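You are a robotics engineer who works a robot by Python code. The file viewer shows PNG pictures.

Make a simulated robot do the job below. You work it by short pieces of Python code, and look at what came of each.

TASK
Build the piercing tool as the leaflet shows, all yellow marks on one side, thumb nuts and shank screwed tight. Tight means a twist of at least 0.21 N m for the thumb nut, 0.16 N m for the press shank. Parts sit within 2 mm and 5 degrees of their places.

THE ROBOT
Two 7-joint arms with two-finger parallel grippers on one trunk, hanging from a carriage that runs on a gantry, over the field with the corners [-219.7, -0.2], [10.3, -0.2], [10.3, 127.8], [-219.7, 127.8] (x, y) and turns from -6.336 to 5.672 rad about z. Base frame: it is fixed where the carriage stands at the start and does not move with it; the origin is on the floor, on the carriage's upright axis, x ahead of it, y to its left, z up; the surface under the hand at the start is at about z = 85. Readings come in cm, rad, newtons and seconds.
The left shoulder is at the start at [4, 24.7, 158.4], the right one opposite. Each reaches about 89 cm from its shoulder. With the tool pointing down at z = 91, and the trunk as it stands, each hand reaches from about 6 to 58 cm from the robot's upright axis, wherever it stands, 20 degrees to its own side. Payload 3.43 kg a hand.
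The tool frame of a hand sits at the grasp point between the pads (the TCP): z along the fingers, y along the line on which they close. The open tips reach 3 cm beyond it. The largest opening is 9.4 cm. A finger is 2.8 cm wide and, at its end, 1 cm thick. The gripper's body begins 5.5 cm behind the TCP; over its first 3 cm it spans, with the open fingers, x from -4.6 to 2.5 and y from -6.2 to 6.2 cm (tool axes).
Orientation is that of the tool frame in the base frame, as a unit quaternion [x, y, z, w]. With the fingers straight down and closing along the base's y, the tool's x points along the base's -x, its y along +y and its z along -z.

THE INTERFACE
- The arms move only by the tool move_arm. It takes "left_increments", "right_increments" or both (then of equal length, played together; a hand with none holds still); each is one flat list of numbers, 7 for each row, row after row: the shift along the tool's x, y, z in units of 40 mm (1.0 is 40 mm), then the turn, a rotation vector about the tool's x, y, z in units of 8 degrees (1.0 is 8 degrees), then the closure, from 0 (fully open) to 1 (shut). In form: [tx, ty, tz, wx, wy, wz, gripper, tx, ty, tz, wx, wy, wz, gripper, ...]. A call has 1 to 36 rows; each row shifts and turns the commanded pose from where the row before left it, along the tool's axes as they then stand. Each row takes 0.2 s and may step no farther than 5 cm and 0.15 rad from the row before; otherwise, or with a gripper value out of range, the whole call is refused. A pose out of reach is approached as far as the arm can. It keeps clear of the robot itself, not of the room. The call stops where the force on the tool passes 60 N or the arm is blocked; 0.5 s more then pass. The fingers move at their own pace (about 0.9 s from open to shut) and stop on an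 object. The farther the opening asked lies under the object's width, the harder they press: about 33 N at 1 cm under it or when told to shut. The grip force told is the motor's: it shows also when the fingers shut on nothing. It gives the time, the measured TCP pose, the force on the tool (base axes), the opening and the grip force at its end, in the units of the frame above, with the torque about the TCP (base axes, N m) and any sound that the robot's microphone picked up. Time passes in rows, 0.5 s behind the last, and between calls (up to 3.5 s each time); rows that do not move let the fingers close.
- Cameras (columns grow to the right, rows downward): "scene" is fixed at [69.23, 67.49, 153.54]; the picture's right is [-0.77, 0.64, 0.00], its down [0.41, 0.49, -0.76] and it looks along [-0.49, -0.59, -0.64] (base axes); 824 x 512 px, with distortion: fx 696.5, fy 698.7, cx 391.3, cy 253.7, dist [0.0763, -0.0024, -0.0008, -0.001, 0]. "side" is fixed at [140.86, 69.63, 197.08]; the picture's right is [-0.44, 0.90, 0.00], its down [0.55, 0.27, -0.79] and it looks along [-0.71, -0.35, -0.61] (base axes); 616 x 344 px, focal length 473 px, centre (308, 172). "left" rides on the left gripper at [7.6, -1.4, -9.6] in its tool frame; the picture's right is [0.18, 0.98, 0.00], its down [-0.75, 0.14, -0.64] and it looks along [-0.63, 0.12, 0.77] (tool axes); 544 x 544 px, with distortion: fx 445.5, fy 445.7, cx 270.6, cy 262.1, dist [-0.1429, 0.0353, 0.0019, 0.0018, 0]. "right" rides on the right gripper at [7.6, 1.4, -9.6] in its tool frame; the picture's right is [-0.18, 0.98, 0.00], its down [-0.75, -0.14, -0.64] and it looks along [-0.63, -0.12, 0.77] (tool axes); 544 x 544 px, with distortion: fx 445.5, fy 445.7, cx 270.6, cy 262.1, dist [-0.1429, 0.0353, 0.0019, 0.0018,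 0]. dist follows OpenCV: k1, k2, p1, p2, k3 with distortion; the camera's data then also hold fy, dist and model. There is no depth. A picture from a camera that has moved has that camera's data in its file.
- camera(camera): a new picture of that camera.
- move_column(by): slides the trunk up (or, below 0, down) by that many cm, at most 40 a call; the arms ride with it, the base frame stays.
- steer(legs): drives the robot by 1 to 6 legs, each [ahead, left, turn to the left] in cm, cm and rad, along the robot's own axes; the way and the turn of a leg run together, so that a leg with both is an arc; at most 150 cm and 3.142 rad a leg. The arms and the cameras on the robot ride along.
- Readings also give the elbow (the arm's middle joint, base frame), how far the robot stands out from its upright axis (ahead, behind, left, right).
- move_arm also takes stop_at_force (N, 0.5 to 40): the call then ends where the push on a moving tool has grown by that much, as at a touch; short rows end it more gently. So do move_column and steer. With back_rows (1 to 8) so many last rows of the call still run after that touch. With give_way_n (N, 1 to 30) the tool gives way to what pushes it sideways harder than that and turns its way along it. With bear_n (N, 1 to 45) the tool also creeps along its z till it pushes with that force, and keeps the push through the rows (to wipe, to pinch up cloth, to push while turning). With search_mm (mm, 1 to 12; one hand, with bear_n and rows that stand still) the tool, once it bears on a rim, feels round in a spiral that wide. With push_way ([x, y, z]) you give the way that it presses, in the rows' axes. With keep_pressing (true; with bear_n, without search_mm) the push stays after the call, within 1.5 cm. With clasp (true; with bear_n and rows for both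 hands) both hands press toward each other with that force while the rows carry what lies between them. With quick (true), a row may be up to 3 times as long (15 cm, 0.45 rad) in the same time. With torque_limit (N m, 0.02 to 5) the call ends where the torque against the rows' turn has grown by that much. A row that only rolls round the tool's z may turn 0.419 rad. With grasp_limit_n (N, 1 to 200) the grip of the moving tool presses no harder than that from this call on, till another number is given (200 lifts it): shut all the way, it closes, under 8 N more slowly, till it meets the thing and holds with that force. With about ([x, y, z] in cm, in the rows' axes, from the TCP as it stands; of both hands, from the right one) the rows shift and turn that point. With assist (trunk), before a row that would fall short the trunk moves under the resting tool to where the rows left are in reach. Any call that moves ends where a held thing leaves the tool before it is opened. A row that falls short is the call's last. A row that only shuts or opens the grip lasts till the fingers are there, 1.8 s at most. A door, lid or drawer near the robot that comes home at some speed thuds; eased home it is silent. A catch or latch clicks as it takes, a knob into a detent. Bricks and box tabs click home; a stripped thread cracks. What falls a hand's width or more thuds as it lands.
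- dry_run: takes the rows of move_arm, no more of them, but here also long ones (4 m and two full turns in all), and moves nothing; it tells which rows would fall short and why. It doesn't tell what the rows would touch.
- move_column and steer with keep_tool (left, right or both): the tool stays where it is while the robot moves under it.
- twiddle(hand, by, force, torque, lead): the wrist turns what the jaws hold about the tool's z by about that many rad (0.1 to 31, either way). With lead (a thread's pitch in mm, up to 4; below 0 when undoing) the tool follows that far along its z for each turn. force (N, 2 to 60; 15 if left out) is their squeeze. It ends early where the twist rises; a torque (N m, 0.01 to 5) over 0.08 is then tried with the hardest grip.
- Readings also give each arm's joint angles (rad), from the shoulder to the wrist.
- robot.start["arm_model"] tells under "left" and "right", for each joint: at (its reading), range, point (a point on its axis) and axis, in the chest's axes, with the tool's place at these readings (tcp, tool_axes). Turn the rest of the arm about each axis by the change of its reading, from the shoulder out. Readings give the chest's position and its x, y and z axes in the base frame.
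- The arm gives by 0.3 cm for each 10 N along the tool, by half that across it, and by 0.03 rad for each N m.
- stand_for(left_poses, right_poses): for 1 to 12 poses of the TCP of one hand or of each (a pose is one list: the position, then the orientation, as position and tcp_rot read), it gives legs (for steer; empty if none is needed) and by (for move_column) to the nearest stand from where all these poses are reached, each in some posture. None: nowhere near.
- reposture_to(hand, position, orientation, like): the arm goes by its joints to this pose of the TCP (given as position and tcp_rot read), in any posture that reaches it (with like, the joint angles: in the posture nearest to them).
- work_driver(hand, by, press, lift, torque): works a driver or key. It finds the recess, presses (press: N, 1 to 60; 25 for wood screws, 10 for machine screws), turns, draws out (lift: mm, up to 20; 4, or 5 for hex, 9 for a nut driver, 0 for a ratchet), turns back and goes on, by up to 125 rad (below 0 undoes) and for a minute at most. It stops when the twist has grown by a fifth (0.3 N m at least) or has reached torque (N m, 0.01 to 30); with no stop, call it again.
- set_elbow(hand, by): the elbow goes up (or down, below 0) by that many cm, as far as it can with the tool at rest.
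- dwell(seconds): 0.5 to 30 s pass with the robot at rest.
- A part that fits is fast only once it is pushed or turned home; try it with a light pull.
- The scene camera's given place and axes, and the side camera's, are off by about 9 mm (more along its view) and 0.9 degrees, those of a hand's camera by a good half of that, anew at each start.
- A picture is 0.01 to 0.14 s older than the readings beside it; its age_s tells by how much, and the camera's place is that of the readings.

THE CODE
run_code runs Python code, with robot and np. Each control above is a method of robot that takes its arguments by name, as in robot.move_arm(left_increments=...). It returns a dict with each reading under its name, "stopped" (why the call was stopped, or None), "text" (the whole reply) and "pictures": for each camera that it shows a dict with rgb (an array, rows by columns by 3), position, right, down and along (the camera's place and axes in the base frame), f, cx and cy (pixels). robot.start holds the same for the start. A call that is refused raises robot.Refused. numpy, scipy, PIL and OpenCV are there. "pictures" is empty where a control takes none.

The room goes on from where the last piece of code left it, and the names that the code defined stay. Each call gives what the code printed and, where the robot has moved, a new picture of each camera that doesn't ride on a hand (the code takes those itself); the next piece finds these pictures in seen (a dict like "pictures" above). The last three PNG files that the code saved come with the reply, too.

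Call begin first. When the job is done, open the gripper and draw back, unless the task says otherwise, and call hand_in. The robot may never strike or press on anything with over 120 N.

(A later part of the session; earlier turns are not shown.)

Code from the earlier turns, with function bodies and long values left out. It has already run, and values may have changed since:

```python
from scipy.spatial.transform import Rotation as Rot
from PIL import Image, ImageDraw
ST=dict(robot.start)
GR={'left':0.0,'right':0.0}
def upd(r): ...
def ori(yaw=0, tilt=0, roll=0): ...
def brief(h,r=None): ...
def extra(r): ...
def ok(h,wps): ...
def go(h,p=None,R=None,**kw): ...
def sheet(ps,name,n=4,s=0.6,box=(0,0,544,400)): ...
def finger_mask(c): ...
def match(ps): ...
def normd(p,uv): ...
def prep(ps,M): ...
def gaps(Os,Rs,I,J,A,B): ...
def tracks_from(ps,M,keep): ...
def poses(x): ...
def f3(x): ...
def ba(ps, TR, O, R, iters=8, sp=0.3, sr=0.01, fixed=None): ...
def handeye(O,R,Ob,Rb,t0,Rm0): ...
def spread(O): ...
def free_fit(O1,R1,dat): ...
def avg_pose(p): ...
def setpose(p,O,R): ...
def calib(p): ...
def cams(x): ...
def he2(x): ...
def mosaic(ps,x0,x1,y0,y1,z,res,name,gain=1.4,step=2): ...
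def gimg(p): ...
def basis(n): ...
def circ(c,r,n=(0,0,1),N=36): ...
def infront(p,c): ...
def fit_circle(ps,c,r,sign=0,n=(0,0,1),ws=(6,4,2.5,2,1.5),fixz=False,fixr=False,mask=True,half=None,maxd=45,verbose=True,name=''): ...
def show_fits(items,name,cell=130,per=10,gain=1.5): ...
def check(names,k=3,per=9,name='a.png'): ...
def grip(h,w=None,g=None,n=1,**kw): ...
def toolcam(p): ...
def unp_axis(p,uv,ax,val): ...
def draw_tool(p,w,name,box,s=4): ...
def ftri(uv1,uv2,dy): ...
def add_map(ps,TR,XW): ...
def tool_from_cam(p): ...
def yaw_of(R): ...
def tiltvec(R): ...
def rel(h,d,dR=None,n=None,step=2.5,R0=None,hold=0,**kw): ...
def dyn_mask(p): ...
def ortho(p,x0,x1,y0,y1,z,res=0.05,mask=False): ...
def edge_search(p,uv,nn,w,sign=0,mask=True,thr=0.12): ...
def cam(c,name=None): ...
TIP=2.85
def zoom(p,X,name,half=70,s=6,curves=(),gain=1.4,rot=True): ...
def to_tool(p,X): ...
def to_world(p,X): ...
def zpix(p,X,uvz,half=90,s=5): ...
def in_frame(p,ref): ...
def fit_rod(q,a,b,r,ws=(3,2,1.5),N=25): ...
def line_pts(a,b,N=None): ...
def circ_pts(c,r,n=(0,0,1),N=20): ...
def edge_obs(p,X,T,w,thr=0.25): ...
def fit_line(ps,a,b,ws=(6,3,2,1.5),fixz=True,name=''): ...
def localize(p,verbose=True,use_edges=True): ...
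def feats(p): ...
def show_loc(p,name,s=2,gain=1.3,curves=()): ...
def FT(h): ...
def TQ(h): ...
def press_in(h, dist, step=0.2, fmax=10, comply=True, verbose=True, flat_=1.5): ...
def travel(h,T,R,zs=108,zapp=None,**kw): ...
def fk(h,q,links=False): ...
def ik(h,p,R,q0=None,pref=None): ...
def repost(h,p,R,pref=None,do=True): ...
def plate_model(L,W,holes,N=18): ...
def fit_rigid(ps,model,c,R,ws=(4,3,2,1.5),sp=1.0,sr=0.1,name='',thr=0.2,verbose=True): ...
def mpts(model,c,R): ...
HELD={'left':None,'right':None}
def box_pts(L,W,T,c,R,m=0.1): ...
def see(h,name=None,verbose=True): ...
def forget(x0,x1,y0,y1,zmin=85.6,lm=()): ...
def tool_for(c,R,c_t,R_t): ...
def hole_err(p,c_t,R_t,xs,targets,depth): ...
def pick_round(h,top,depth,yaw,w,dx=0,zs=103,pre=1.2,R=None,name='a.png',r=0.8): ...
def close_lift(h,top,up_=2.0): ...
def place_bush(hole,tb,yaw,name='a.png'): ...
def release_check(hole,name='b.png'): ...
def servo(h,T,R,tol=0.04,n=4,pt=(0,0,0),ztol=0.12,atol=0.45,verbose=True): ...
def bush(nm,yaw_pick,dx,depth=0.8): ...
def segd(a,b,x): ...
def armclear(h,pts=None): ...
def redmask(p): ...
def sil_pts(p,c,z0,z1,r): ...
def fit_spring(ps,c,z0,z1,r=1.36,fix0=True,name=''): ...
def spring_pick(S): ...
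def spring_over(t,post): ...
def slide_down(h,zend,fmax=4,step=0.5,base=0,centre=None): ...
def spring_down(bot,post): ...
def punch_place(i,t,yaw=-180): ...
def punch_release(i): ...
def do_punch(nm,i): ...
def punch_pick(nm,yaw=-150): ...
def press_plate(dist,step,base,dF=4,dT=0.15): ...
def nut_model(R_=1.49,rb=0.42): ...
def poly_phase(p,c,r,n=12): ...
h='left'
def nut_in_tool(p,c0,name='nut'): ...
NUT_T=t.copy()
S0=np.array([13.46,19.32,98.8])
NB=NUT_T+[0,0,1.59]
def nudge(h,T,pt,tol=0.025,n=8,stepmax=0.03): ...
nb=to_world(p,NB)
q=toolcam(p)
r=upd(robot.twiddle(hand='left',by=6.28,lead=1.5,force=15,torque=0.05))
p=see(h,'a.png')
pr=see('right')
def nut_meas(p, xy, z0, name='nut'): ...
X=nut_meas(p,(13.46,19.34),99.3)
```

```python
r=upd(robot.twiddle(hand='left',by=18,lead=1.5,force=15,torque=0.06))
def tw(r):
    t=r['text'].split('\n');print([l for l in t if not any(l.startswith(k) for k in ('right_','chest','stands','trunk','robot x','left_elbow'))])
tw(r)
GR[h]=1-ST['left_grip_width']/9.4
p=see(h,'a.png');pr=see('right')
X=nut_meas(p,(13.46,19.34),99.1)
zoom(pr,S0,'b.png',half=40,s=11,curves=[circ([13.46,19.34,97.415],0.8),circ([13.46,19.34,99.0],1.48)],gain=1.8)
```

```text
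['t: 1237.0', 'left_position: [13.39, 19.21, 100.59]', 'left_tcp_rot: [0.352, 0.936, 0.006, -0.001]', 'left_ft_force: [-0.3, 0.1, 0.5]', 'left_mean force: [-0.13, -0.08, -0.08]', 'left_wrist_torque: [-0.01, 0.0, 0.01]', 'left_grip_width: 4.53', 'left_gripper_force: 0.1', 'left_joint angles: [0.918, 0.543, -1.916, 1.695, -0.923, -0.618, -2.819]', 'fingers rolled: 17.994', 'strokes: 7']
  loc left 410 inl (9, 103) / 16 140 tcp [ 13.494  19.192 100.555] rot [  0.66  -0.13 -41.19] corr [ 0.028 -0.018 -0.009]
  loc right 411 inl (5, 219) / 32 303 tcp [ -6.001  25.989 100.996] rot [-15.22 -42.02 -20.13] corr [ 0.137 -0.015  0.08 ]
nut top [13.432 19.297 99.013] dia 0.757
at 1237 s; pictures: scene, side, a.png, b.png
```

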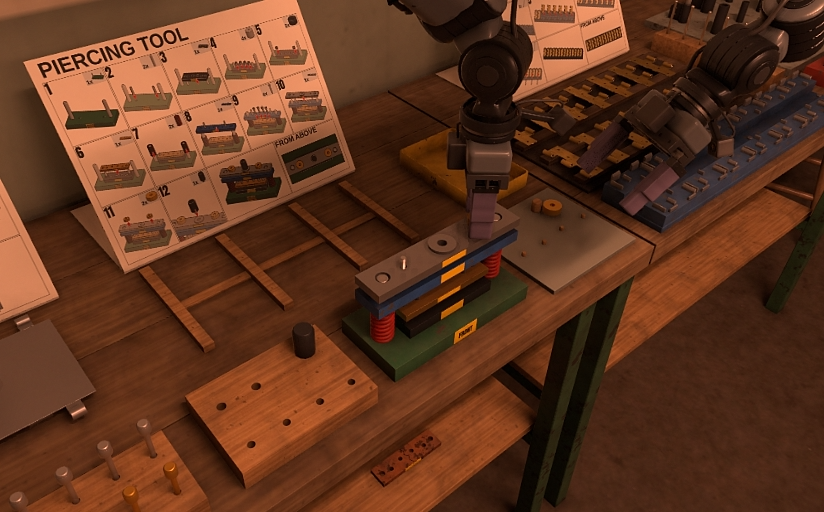

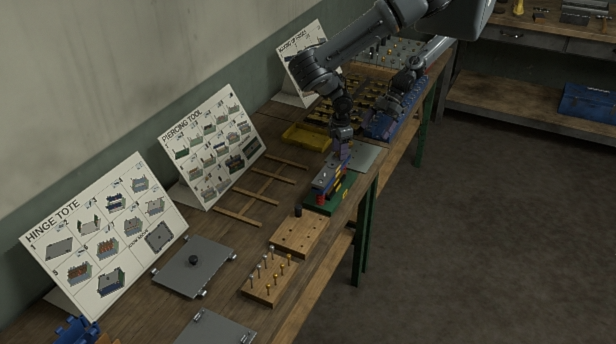

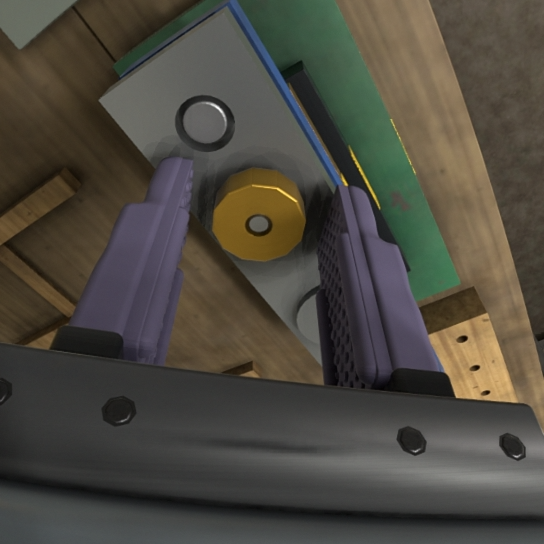

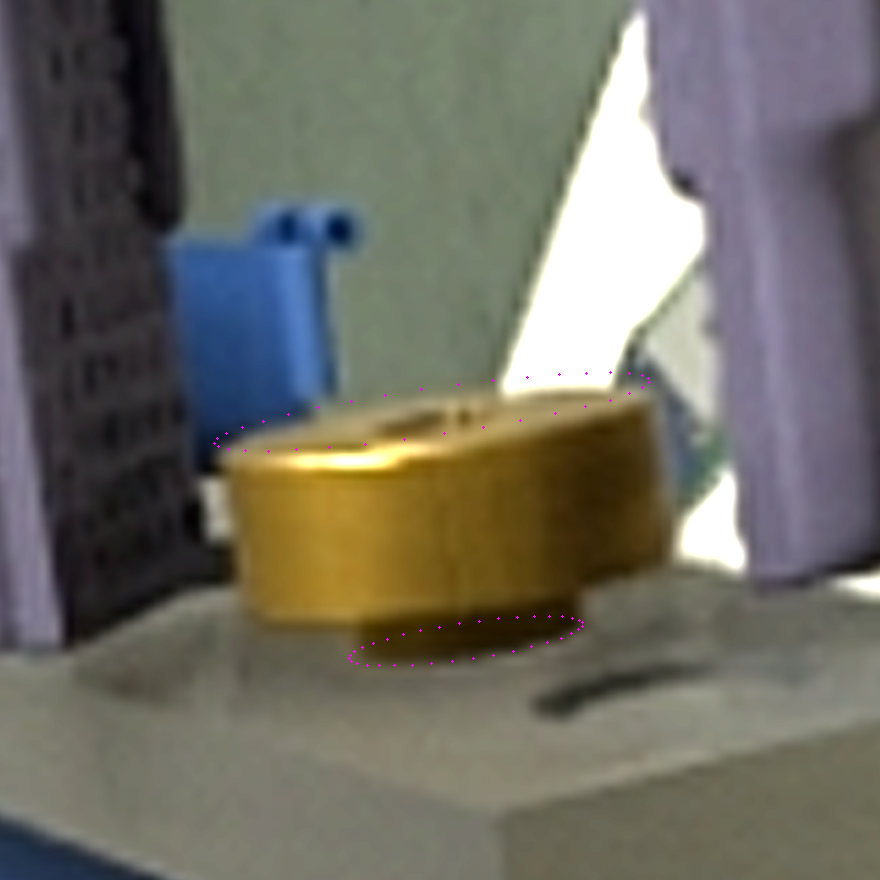

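```python
print(ST["left joints allow a turn about the tool's z of"])
grip(h,5.0,quiet=True)
rel(h,(0,0,4.5),step=1.0,stop_at_force=5)
go(h,(13.46,19.5,105.3),ori(-90))
go('right',(-16,24,106),ori(-30,25),quiet=True)
go('right',(-27,13,110),ori(-80,8))
print(ST['left_joint angles'],ST['left_elbow'])
p=see(h,'a.png')
X=nut_meas(p,(13.46,19.34),98.95)
zoom(p,X,'b.png',half=70,s=6,curves=[circ(X,0.42),circ(X,1.45)])
```

```text
[5.934, -2.443]
left t 1240.0 pos [ 13.49  19.22 105.1 ] rot(deg) [  0.59   0.   -41.11] F [0.0, -0.1, -0.3] T [-0.03, 0.01, 0.02] w 5.04 gf 0.0 stop: None
   dry: left hand would fall short: row 6 (row 6: joint 3, 7 at its end (1 is at the shoulder); short by 0.1 cm and 0.14 rad; another posture of the arm reaches the last pose; with assist the robot looks for a place from which the rows are in reach)
Traceback (most recent call last):
  File "code121", line 4, in <module>
    go(h,(13.46,19.5,105.3),ori(-90))
    ~~^^^^^^^^^^^^^^^^^^^^^^^^^^^^^^^
  File "code9", line 15, in go
    if not ok(h,[(p,R)]): raise Short()
                          ^^^^^^^^^^^^^
Short
at 1240 s; pictures: scene, side
```

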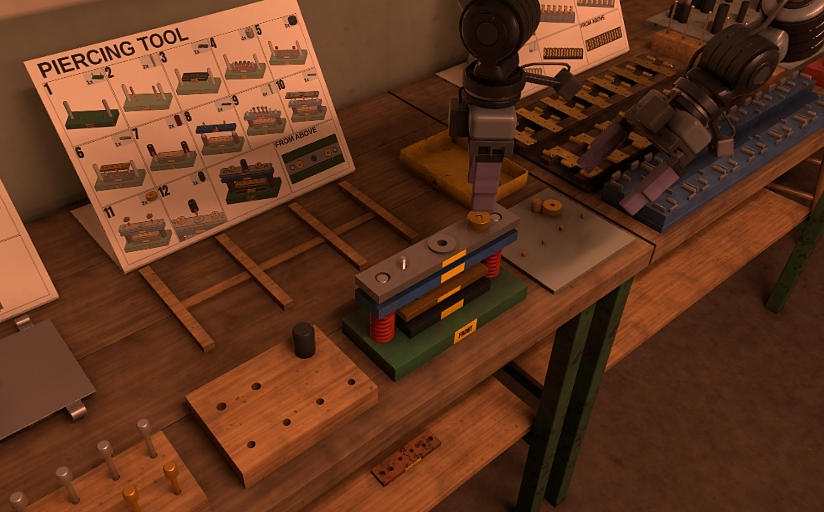

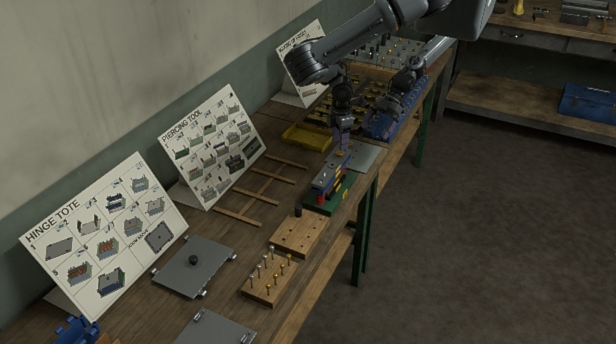

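```python
go('right',(-16,24,106),ori(-30,25),quiet=True)
go('right',(-27,13,110),ori(-80,8))
print(ST['left_joint angles'],ST['left_elbow'])
wps=[((13.46,19.5,105.3),ori(y)) for y in (20,80,140,200,270)]
print(ok(h,wps))
for w in wps:
    go(h,*w,quiet=True);print(ST['left_joint angles'],ST['left_elbow'])
p=see(h,'a.png')
X=nut_meas(p,(13.46,19.34),98.95)
zoom(p,X,'b.png',half=70,s=6,curves=[circ(X,0.42),circ(X,1.45)])
```

```text
right t 1243.5 pos [-27.19  13.03 110.13] rot(deg) [ -5.73  -6.6  -80.1 ] F [0.0, -0.6, 0.6] T [-0.01, 0.02, 0.0] w 9.38 gf 0.2 stop: None
[0.979, 0.583, -1.881, 1.831, -1.049, -0.623, -2.702] [40.15, 19.21, 143.76]
True
[0.829, 0.62, -1.682, 1.834, -1.148, -0.709, -1.703] [40.89, 22.24, 141.18]
[0.702, 0.639, -1.513, 1.84, -1.222, -0.78, -0.71] [41.57, 24.53, 139.12]
[0.56, 0.618, -1.325, 1.812, -1.318, -0.857, 0.283] [40.97, 27.15, 136.45]
[0.574, 0.634, -1.347, 1.819, -1.286, -0.836, 1.306] [41.22, 27.22, 137.36]
[0.517, 0.621, -1.267, 1.817, -1.321, -0.874, 2.506] [41.42, 28.38, 136.04]
  loc left 412 inl (24, 207) / 43 230 tcp [ 13.369  19.471 105.351] rot [ -0.16   0.25 -90.13] corr [ 0.053  0.06  -0.059]
nut top [13.427 19.336 99.064] dia 0.739
at 1255 s; pictures: scene, side, a.png, b.png
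```

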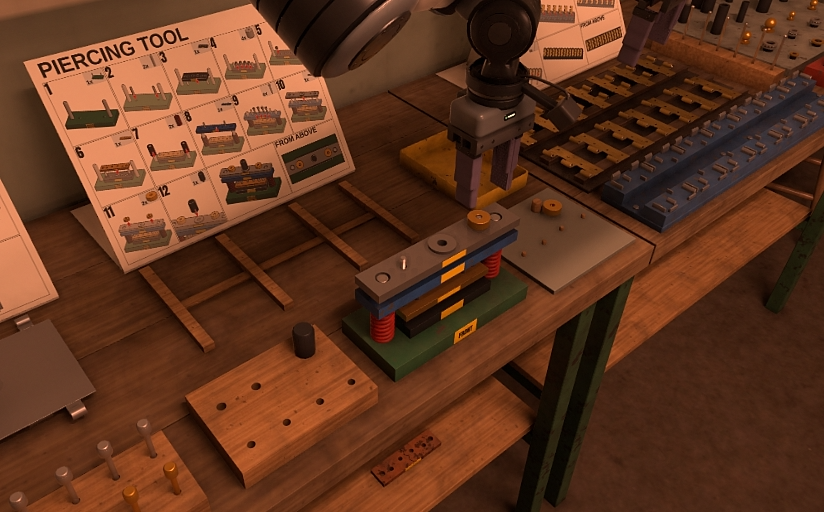

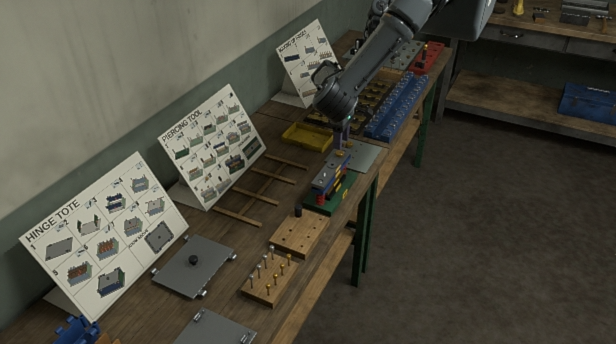

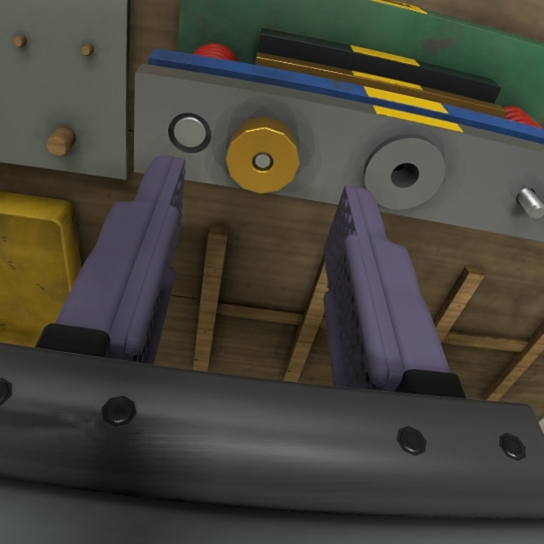

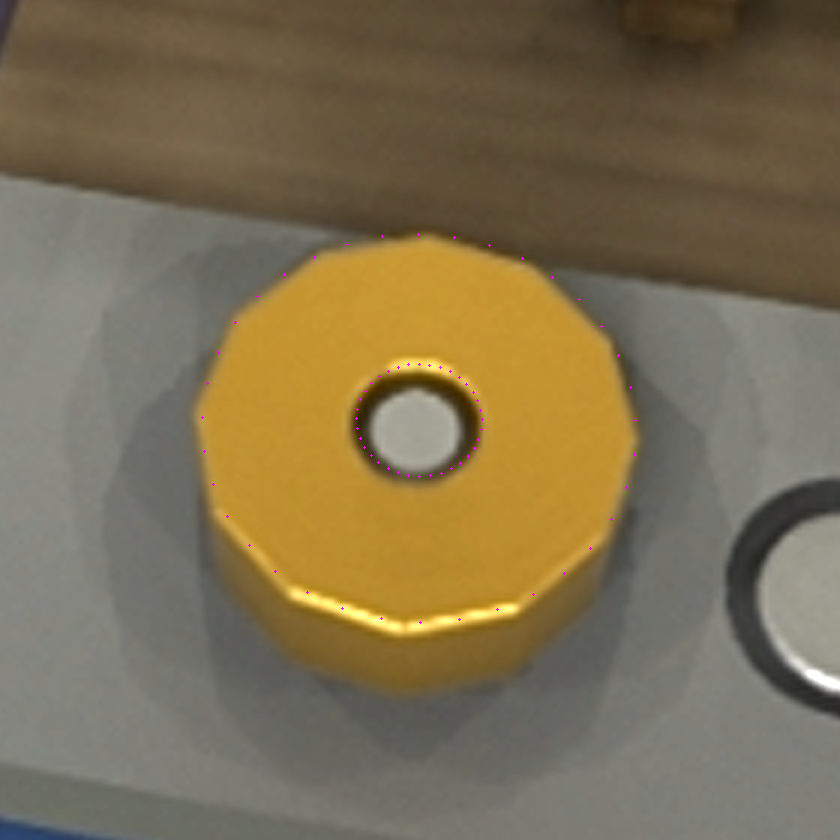

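```python
r=upd(robot.steer(legs=[[0,-14,0]]));extra(r);print(r['stopped'])
brief('left');brief('right')
r=upd(robot.set_elbow(hand='left',by=-12));print(ST['left_joint angles'],ST['left_elbow']);brief('left')
top=np.array([-9.63,14.33,87.49]);R=ori(-52.4)
T=top+[0,0,TIP-1.2]-R.apply([0,0.04,0])
print(ok(h,[((-9.6,14.3,103),R),(T,R)]))
print([ (j['range']) for j in robot.start['arm_model']['left']['joints']] if 'joints' in robot.start['arm_model']['left'] else robot.start['arm_model']['left'].keys())
```

```text
None
left t 1256.5 pos [ -0.39  19.48 105.39] rot(deg) [ -0.25   0.   -89.84] F [0.0, 0.0, -0.4] T [-0.02, 0.0, -0.01] w 5.04 gf 0.0 stop: None
right t 1256.5 pos [-40.92  12.9  110.19] rot(deg) [ -5.73  -6.47 -79.78] F [-0.5, 0.4, 0.2] T [0.04, 0.02, -0.03] w 9.38 gf 0.1 stop: None
[0.347, 0.572, -1.031, 1.799, -1.424, -0.976, 2.423] [26.0, 31.84, 133.44]
left t 1257.5 pos [ -0.42  19.46 105.39] rot(deg) [ -0.25   0.   -89.84] F [0.0, -0.4, -0.4] T [0.03, 0.01, 0.0] w 5.04 gf 0.0 stop: None
True
dict_keys(['at', 'range', 'point', 'axis', 'slides', 'tcp', 'tool_axes'])
at 1257 s; pictures: scene, side
```

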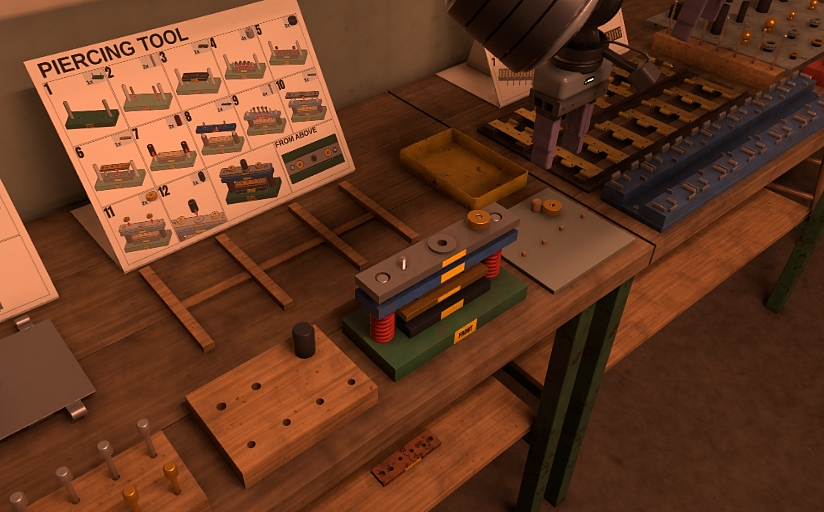

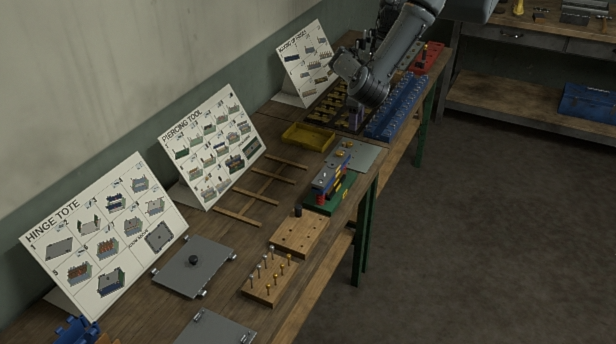

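```python
go(h,(-9.6,14.3,101),R,step=2)
p=see(h)
c,t=nut_in_tool(p,top);ph=poly_phase(p,c,1.45)
go(h,T+[0,0,3.5],R,step=1.5,stop_at_force=6)
p=see(h);c,t=nut_in_tool(p,c);print(t)
d=p['Rv'].apply(t-np.array([0,0.04,TIP+0.6]))
rel(h,d,step=0.5,stop_at_force=4,R0=p['Rv'])
p=see(h,'a.png');c,t=nut_in_tool(p,c);print(t,to_tool(p,[-8.19,12.33,87.7]))
ph=poly_phase(p,c,1.45)
print(ST['left_joint angles'])
zoom(p,c,'b.png',half=110,s=4,curves=[circ(c,0.42),circ(c,1.45),circ([-8.19,12.33,87.7],0.72)])
```

```text
left t 1259.2 pos [ -9.64  14.11 100.99] rot(deg) [  0.36   0.12 -52.36] F [0.3, 0.2, -0.2] T [0.02, -0.02, -0.01] w 5.04 gf 0.1 stop: None
  loc left 413 inl (9, 110) / 24 110 tcp [ -9.659  14.18  100.963] rot [  0.43   0.06 -52.28] corr [-0.055  0.131 -0.091]
nut bore c [-9.637 14.304 87.49 ] dia 0.844 views 1 med 0.006
  flat normal at 10.1 deg, across flats 2.897 [-0.015 -0.004]
left t 1263.1 pos [-9.64 14.59 92.73] rot(deg) [ -0.12  -0.12 -52.36] F [-0.5, -0.9, 0.5] T [0.01, -0.04, 0.0] w 5.04 gf 0.0 stop: None
  loc left 414 inl (1, 51) / 12 51 tcp [-9.622 14.453 92.709] rot [ -0.22  -0.04 -52.4 ] corr [-0.012 -0.008 -0.012]
nut bore c [-9.655 14.32  87.49 ] dia 0.856 views 1 med 0.005
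[-0.068 -0.099  5.219]
left t 1264.3 pos [-9.82 14.33 90.99] rot(deg) [ -0.12  -0.12 -52.36] F [-0.1, -0.9, 1.0] T [0.0, 0.02, 0.01] w 5.04 gf 0.1 stop: None
  loc left 415 inl (0, 42) / 5 42 tcp [-9.804 14.313 90.943] rot [ -0.16  -0.08 -52.35] corr [ 0.018  0.047 -0.016]
nut bore c [-9.676 14.313 87.49 ] dia 0.843 views 1 med 0.005
[-0.067  0.103  3.453] [-2.546  0.069  3.251]
  flat normal at 8.8 deg, across flats 2.888 [ 0.008 -0.016]
[0.367, 0.194, -1.129, 1.059, -0.714, -0.92, 2.351]
at 1264 s; pictures: scene, side, a.png, b.png
```

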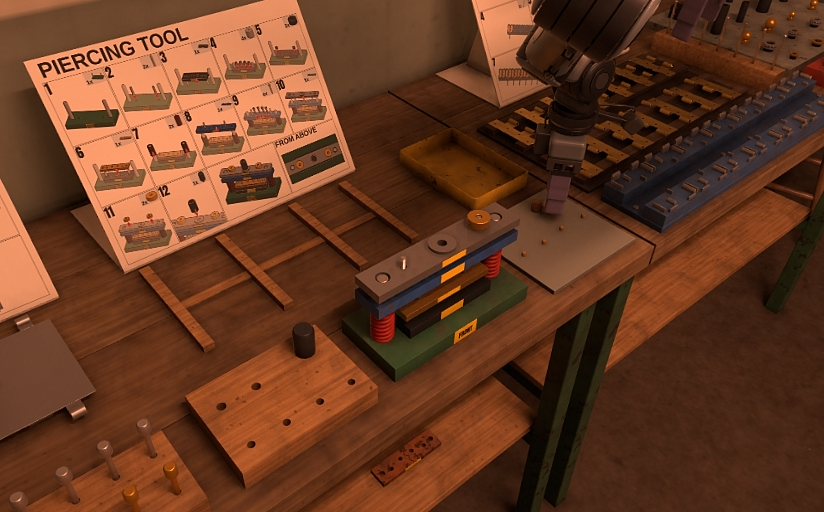

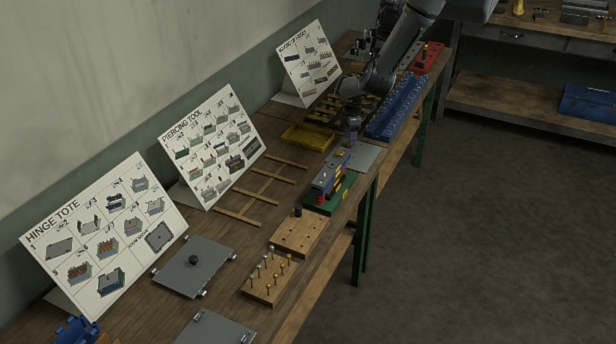

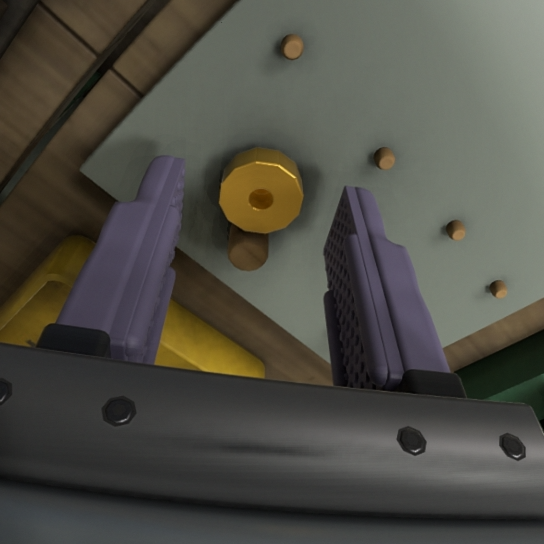

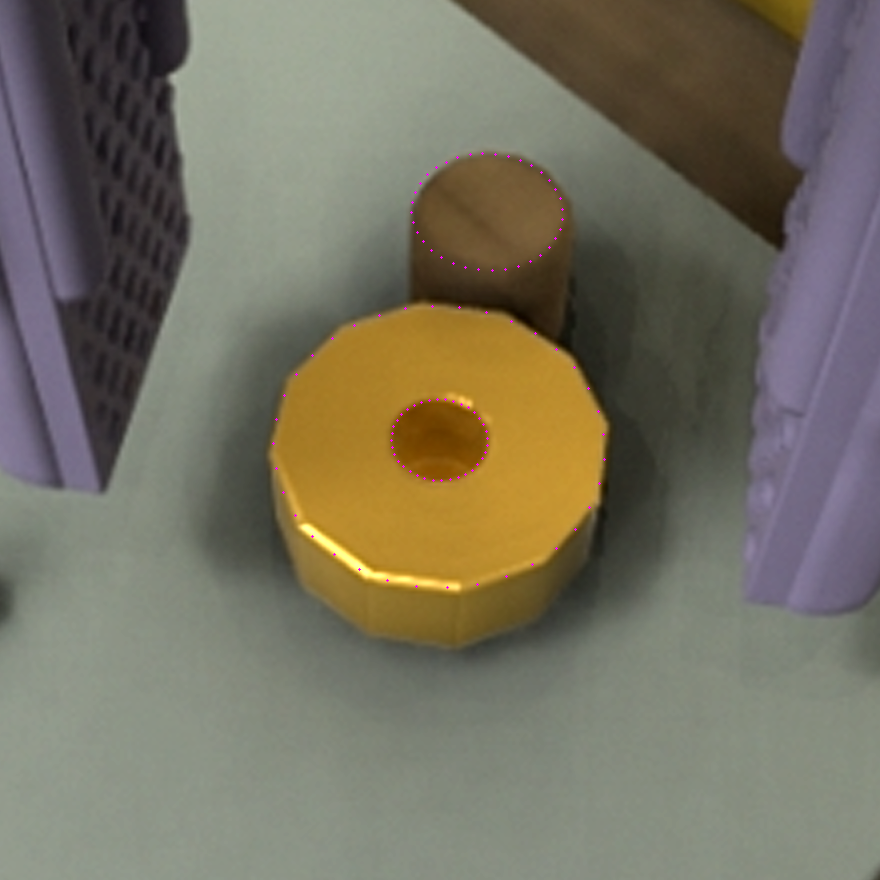

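```python
grip(h,4.4,quiet=True)
d=p['Rv'].apply(t-np.array([0,0.04,TIP-1.2]))
rel(h,d,Rot.from_euler('z',1.2,degrees=True),step=0.4,stop_at_force=4,R0=p['Rv'])
for i in range(3):
    p=see(h,verbose=False);c,t=nut_in_tool(p,c);print(t)
    e=t-np.array([0,0.04,TIP-1.2]);e[2]=0
    if np.hypot(*e[:2])<0.06: break
    rel(h,p['Rv'].apply(e*0.6),quiet=True,R0=p['Rv'])
grip(h,g=1.0,n=1,quiet=True);grip(h,g=1.0,n=2)
pg=see(h,verbose=False);c,t=nut_in_tool(pg,c);print('in tool',t)
NUT_T=t.copy()
rel(h,(0,0,3),step=0.5,hold=2)
p=see(h,'a.png')
q=toolcam(p)
f=fit_circle([q],NUT_T,0.425,sign=0,fixz=True,mask=False,name='held bore')
zoom(q,NUT_T,'b.png',half=90,s=5,curves=[circ(f['c'],0.42),circ(f['c'],1.45),circ(f['c']+[0,0,1.15],1.45)])
```

```text
left t 1266.5 pos [-9.64 14.31 89.12] rot(deg) [ -0.12   0.   -51.44] F [-0.3, 0.6, 0.0] T [0.01, 0.01, -0.02] w 4.41 gf 0.1 stop: None
nut bore c [-9.626 14.32  87.49 ] dia 0.845 views 1 med 0.004
[0.062 0.025 1.59 ]
nut bore c [-9.628 14.321 87.49 ] dia 0.844 views 1 med 0.004
[0.06  0.024 1.605]
nut bore c [-9.64  14.307 87.49 ] dia 0.838 views 1 med 0.006
[-0.003  0.028  1.579]
left t 1268.7 pos [-9.68 14.28 89.1 ] rot(deg) [ -0.12   0.   -51.44] F [0.6, 0.8, -0.5] T [0.02, -0.01, -0.03] w 2.84 gf 33.0 stop: None
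nut bore c [-9.631 14.303 87.49 ] dia 0.846 views 1 med 0.004
in tool [-0.029  0.032  1.575]
left t 1270.4 pos [-9.59 14.33 92.07] rot(deg) [ -0.12   0.   -51.44] F [0.4, -0.1, -0.3] T [-0.03, 0.02, 0.01] w 2.84 gf 33.3 stop: None
  loc left 420 inl (18, 42) / 29 43 tcp [-9.666 14.383 92.034] rot [ -0.17   0.   -51.44] corr [-0.045  0.073 -0.011]
held bore c [-0.027  0.03   1.575] dia 0.846 views 1 med 0.003
at 1270 s; pictures: scene, side, a.png, b.png
```

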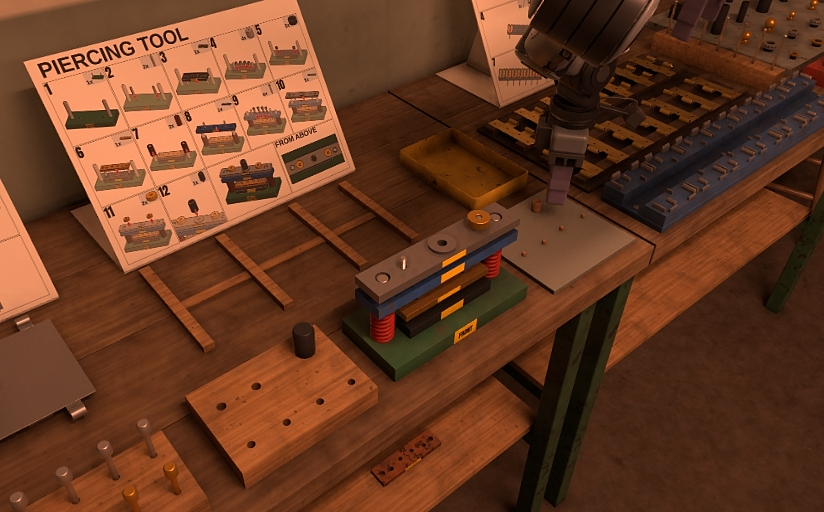

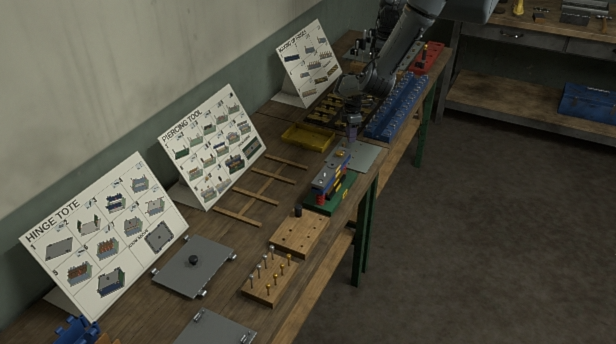

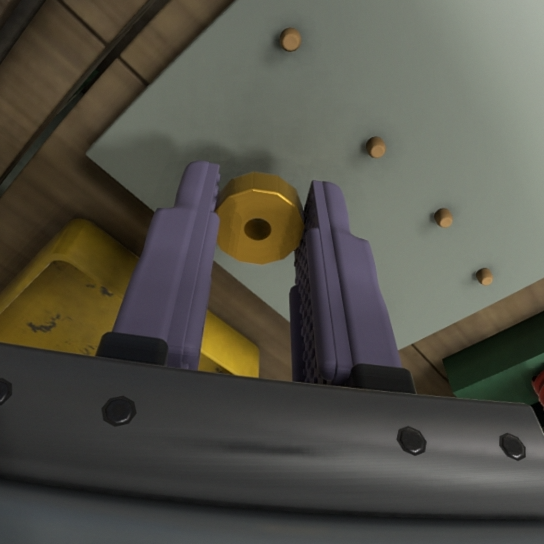

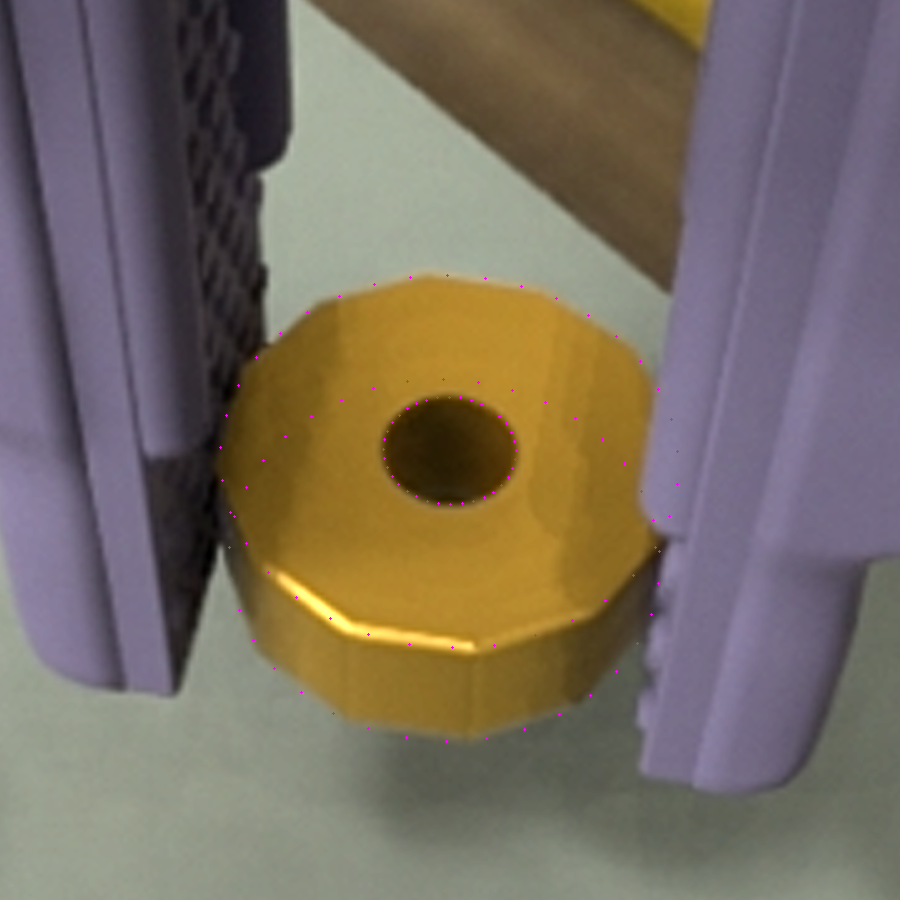

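```python
HELD[h]=np.vstack([circ(NUT_T,1.7),circ(NUT_T+[0,0,1.6],1.7)])
go(h,(-9.6,14.3,100),step=2,quiet=True)
go(h,(-8,19,105.5),ori(-90),step=2)
r=upd(robot.steer(legs=[[0,22,0]]));extra(r);print(r['stopped'])
go(h,(26.27,19.4,105.3),ori(-90),step=2)
print(ST['left_joint angles'],ST['left_elbow'])
go('right',(-8,24,106),ori(-30,25),quiet=True)
go('right',(4,30,102),ori(-27,45))
p=see('left','a.png')
pr=see('right','b.png')
S1=np.array([26.27,19.33,98.8])
zoom(pr,S1,'c.png',half=60,s=7,curves=[circ(S1,0.4),circ(S1-[0,0,1.385],0.4)],gain=1.8)
```

```text
left t 1273.4 pos [ -8.07  19.17 105.36] rot(deg) [  0.    -0.25 -90.  ] F [-0.5, 0.7, -1.2] T [0.01, 0.01, 0.0] w 2.84 gf 32.8 stop: None
None
left t 1277.3 pos [ 26.48  19.46 105.29] rot(deg) [  0.    -0.25 -89.84] F [0.1, 0.2, -0.6] T [-0.01, 0.01, 0.04] w 2.84 gf 32.6 stop: None
[0.518, 0.752, -1.278, 1.859, -1.229, -0.82, 2.405] [53.06, 29.7, 138.39]
right t 1281.7 pos [  4.16  30.03 102.21] rot(deg) [-10.81 -44.17 -25.89] F [0.2, -0.4, 0.4] T [0.04, 0.01, 0.02] w 9.38 gf 0.1 stop: None
  loc left 421 inl (64, 103) / 87 126 tcp [ 26.52   19.483 105.217] rot [ -0.27  -0.11 -89.85] corr [ 0.041  0.071 -0.017]
  loc right 422 inl (9, 224) / 29 283 tcp [  4.306  29.865 102.211] rot [-20.82 -40.01 -27.12] corr [ 0.098 -0.15   0.066]
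at 1282 s; pictures: scene, side, a.png, b.png, c.png
```

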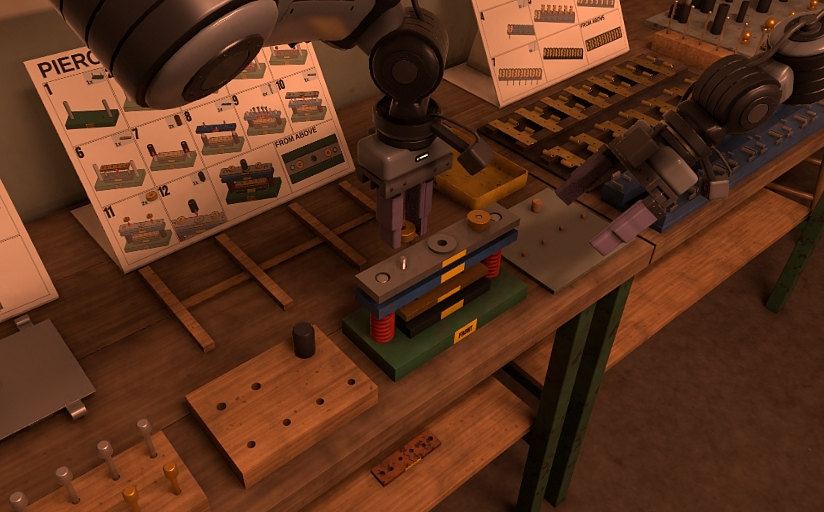

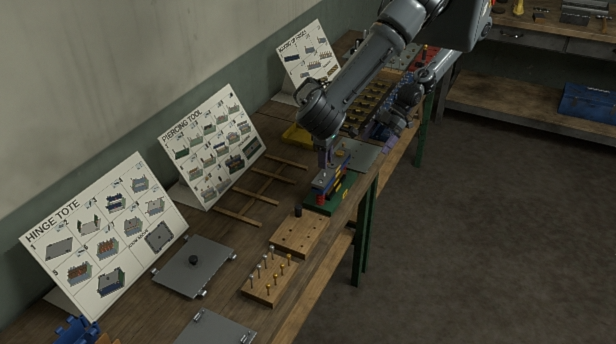

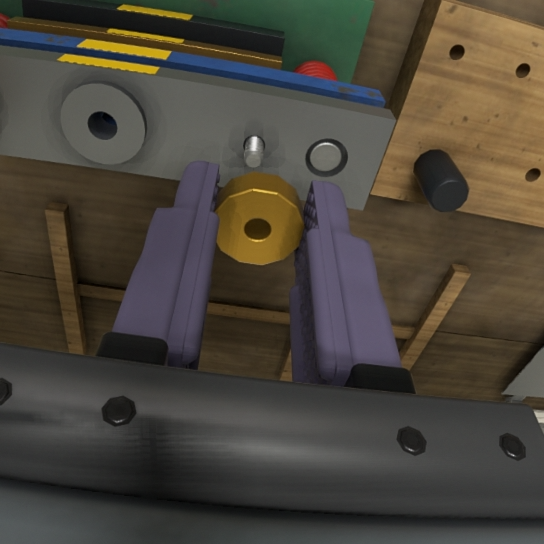

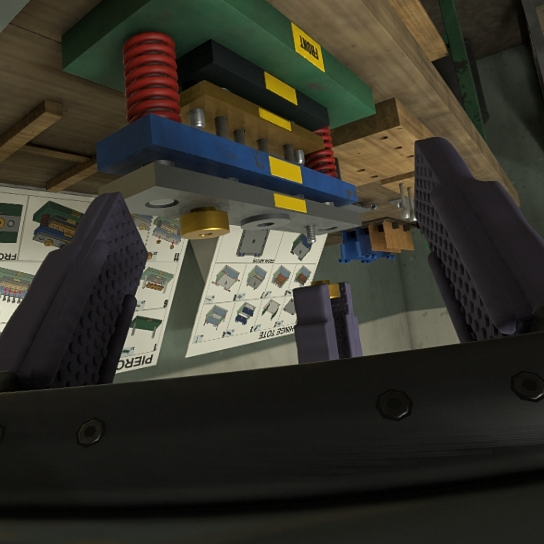

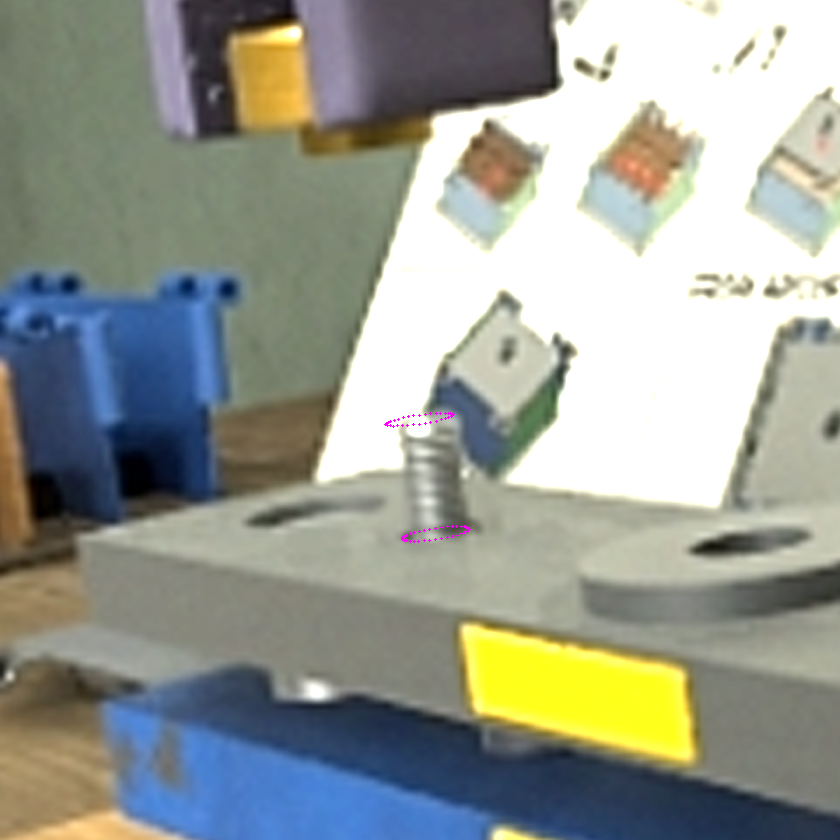

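```python
zoom(p,S1-[0,0,0.6],'c.png',half=30,s=14,curves=[circ(S1,0.3),circ(S1-[0,0,1.385],0.4)],gain=1.3)
f=fit_circle([p],[19.85,19.31,97.8],0.615,fixz=True,name='boss hole')
NB=NUT_T+[0,0,1.59];R=ori(-90)
G=np.array([26.25,19.33,0])
rel(h,G+[0,0,100.0]-to_world(p,NB),R*p['Rv'].inv(),step=1.0,stop_at_force=4,R0=p['Rv'])
p=servo(h,G+[0,0,99.15],R,pt=NB,tol=0.04,ztol=0.1,atol=0.4,n=4)
pr=see('right');nb=to_world(p,NB);print(nb)
zoom(pr,S1,'b.png',half=40,s=11,curves=[circ(nb,0.8),circ(S1,0.4)],gain=1.5)
Image.fromarray(p['rgb']).save('a.png')
```

```text
boss hole c [19.841 19.301 97.8  ] dia 1.246 views 1 med 0.003
left t 1282.9 pos [ 26.17  19.48 103.2 ] rot(deg) [  0.     0.25 -90.24] F [-0.1, -0.2, 0.2] T [0.0, -0.02, 0.01] w 2.84 gf 33.1 stop: None
  servo err [ 0.129 -0.091 -0.746] ang [-0.1  -0.27  0.33] inl (53, 88)
  servo err [ 0.089  0.016 -0.076] ang [-0.07 -0.27 -0.17] inl (52, 84)
  servo err [ 0.017  0.064 -0.045] ang [-0.11 -0.27 -0.15] inl (63, 83)
  servo err [ 0.015  0.058 -0.015] ang [-0.08 -0.25 -0.17] inl (53, 79)
  servo err [-0.04  -0.037 -0.007] ang [-0.12 -0.24 -0.14] inl (49, 77)
  loc right 428 inl (10, 224) / 32 287 tcp [  4.247  29.833 102.218] rot [-20.81 -40.01 -27.11] corr [ 0.067 -0.159  0.061]
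[26.29  19.367 99.157]
at 1286 s; pictures: scene, side, c.png, b.png, a.png
```

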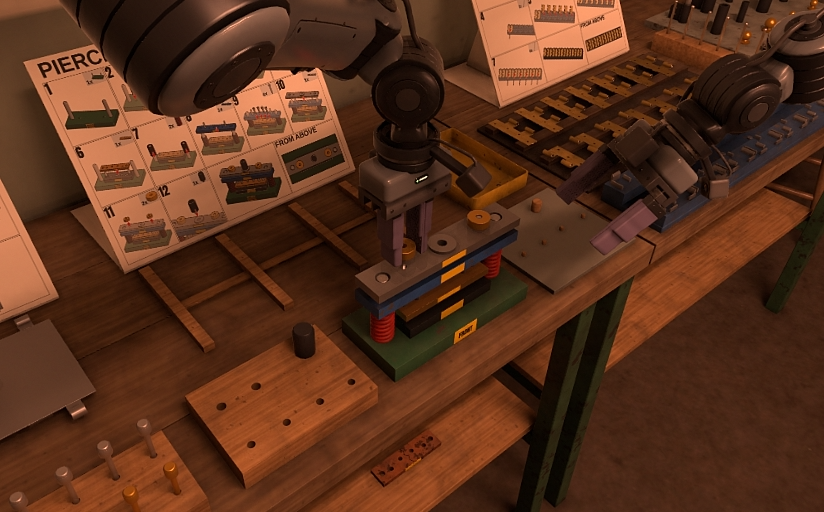

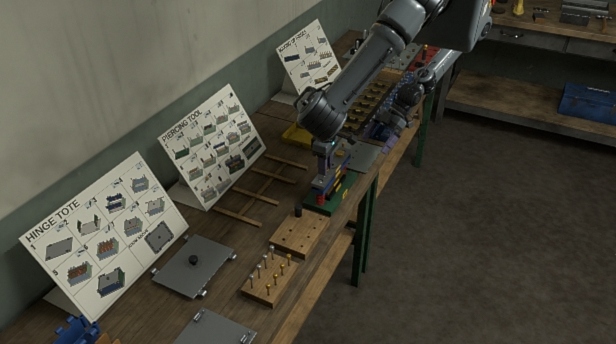

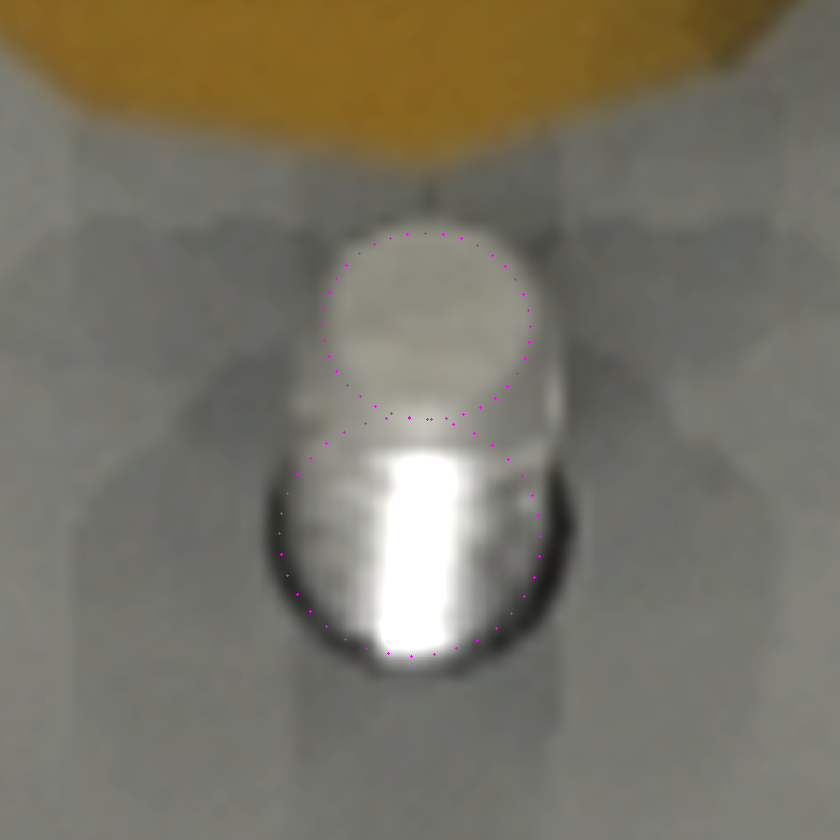

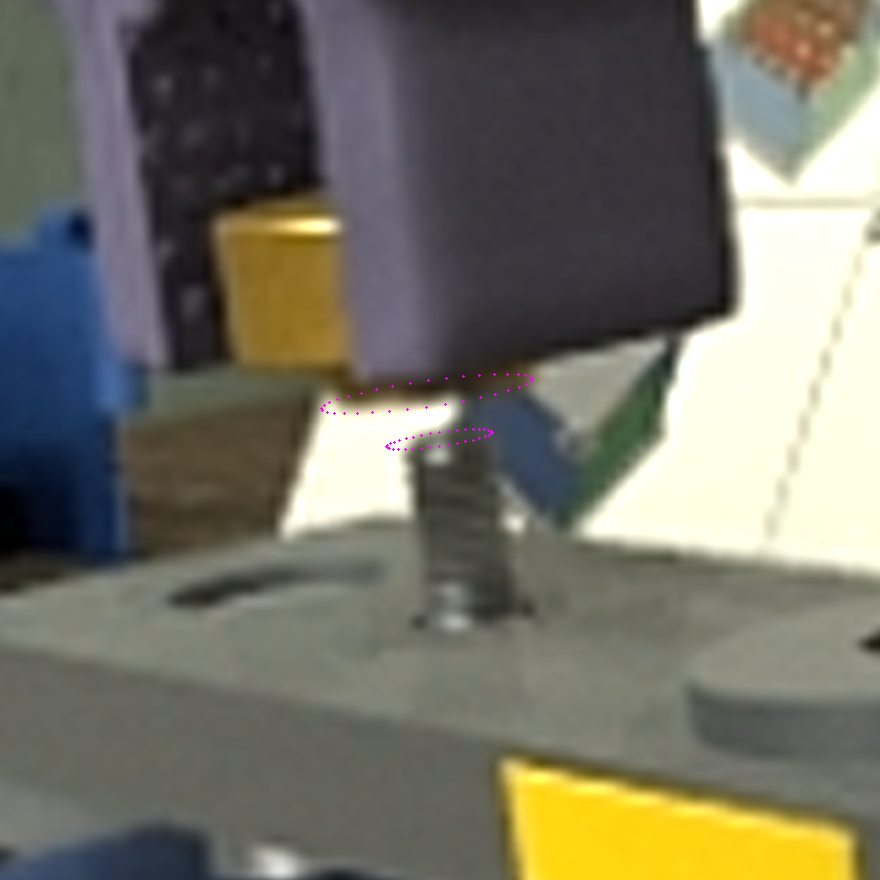

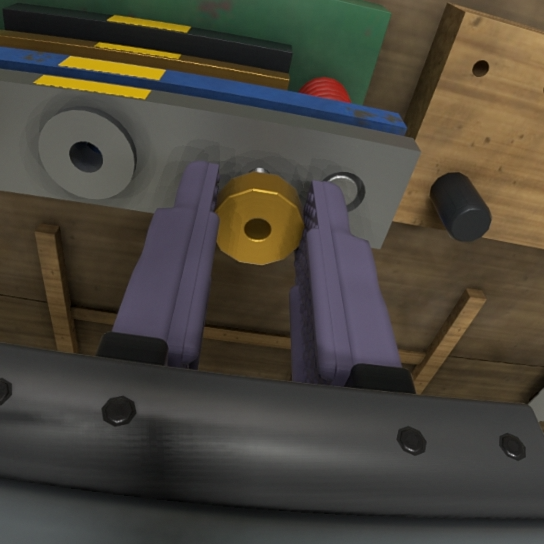

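```python
G=np.array([26.26,19.32,0])
for i in range(18):
    f=FT(h);e=(G-to_world(p,NB))[:2]
    lat=np.clip(f[:2]*0.012,-0.04,0.04) if np.hypot(*f[:2])>1.8 else (np.clip(e*0.4,-0.02,0.02) if to_world(p,NB)[2]>98.5 else np.zeros(2))
    rel(h,(lat[0],lat[1],-0.1),hold=3,quiet=True)
    p=see(h,verbose=False);print(i,to_world(p,NB),'F',FT(h),'T',TQ(h))
    if FT(h)[2]>2.5: break
pr=see('right');nb=to_world(p,NB)
zoom(pr,S1,'b.png',half=40,s=11,curves=[circ(nb,0.8)],gain=1.5)
q=toolcam(p);f=fit_circle([q],NUT_T,0.425,sign=0,fixz=True,mask=False,name='held bore')
```

```text
0 [26.209 19.313 99.059] F [-0.7  0.2 -0.9] T [0. 0. 0.]
1 [26.215 19.31  98.918] F [ 0.9 -0.2  0. ] T [0.   0.02 0.  ]
2 [26.285 19.378 98.874] F [ 0.2 -0.9 -0.8] T [-0.01 -0.01  0.02]
3 [26.241 19.317 98.816] F [-0.1  0.6 -0.2] T [ 0.   -0.03  0.  ]
4 [26.246 19.308 98.684] F [-0.1  0.  -0.5] T [ 0.02 -0.01  0.  ]
5 [26.244 19.3   98.597] F [0.3 0.  0.2] T [-0.03 -0.01  0.  ]
6 [26.308 19.373 98.474] F [-0.3  0.2 -0.7] T [-0.02 -0.03 -0.03]
7 [26.342 19.301 98.42 ] F [ 0.2 -0.2 -0.3] T [-0.02 -0.03  0.  ]
8 [26.336 19.324 98.311] F [ 0.2  0.1 -0.9] T [ 0.01 -0.02  0.02]
9 [26.342 19.324 98.176] F [-0.9 -0.7  0.6] T [0.   0.01 0.01]
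10 [26.304 19.328 98.034] F [-0.5  0.   0.2] T [ 0.01 -0.04 -0.04]
11 [26.261 19.34  97.898] F [-0.8  0.2 -3.2] T [0.01 0.01 0.02]
12 [26.261 19.337 97.898] F [-1.7  1.9  0.3] T [ 0.02  0.01 -0.01]
13 [26.262 19.335 97.895] F [-0.1  2.4  3.1] T [ 0.03  0.02 -0.02]
  loc right 443 inl (11, 199) / 32 270 tcp [  4.241  29.817 102.208] rot [-20.78 -40.02 -27.13] corr [ 0.031 -0.14   0.052]
held bore c [0.009 0.023 1.575] dia 0.846 views 1 med 0.004
at 1298 s; pictures: scene, side, b.png
```

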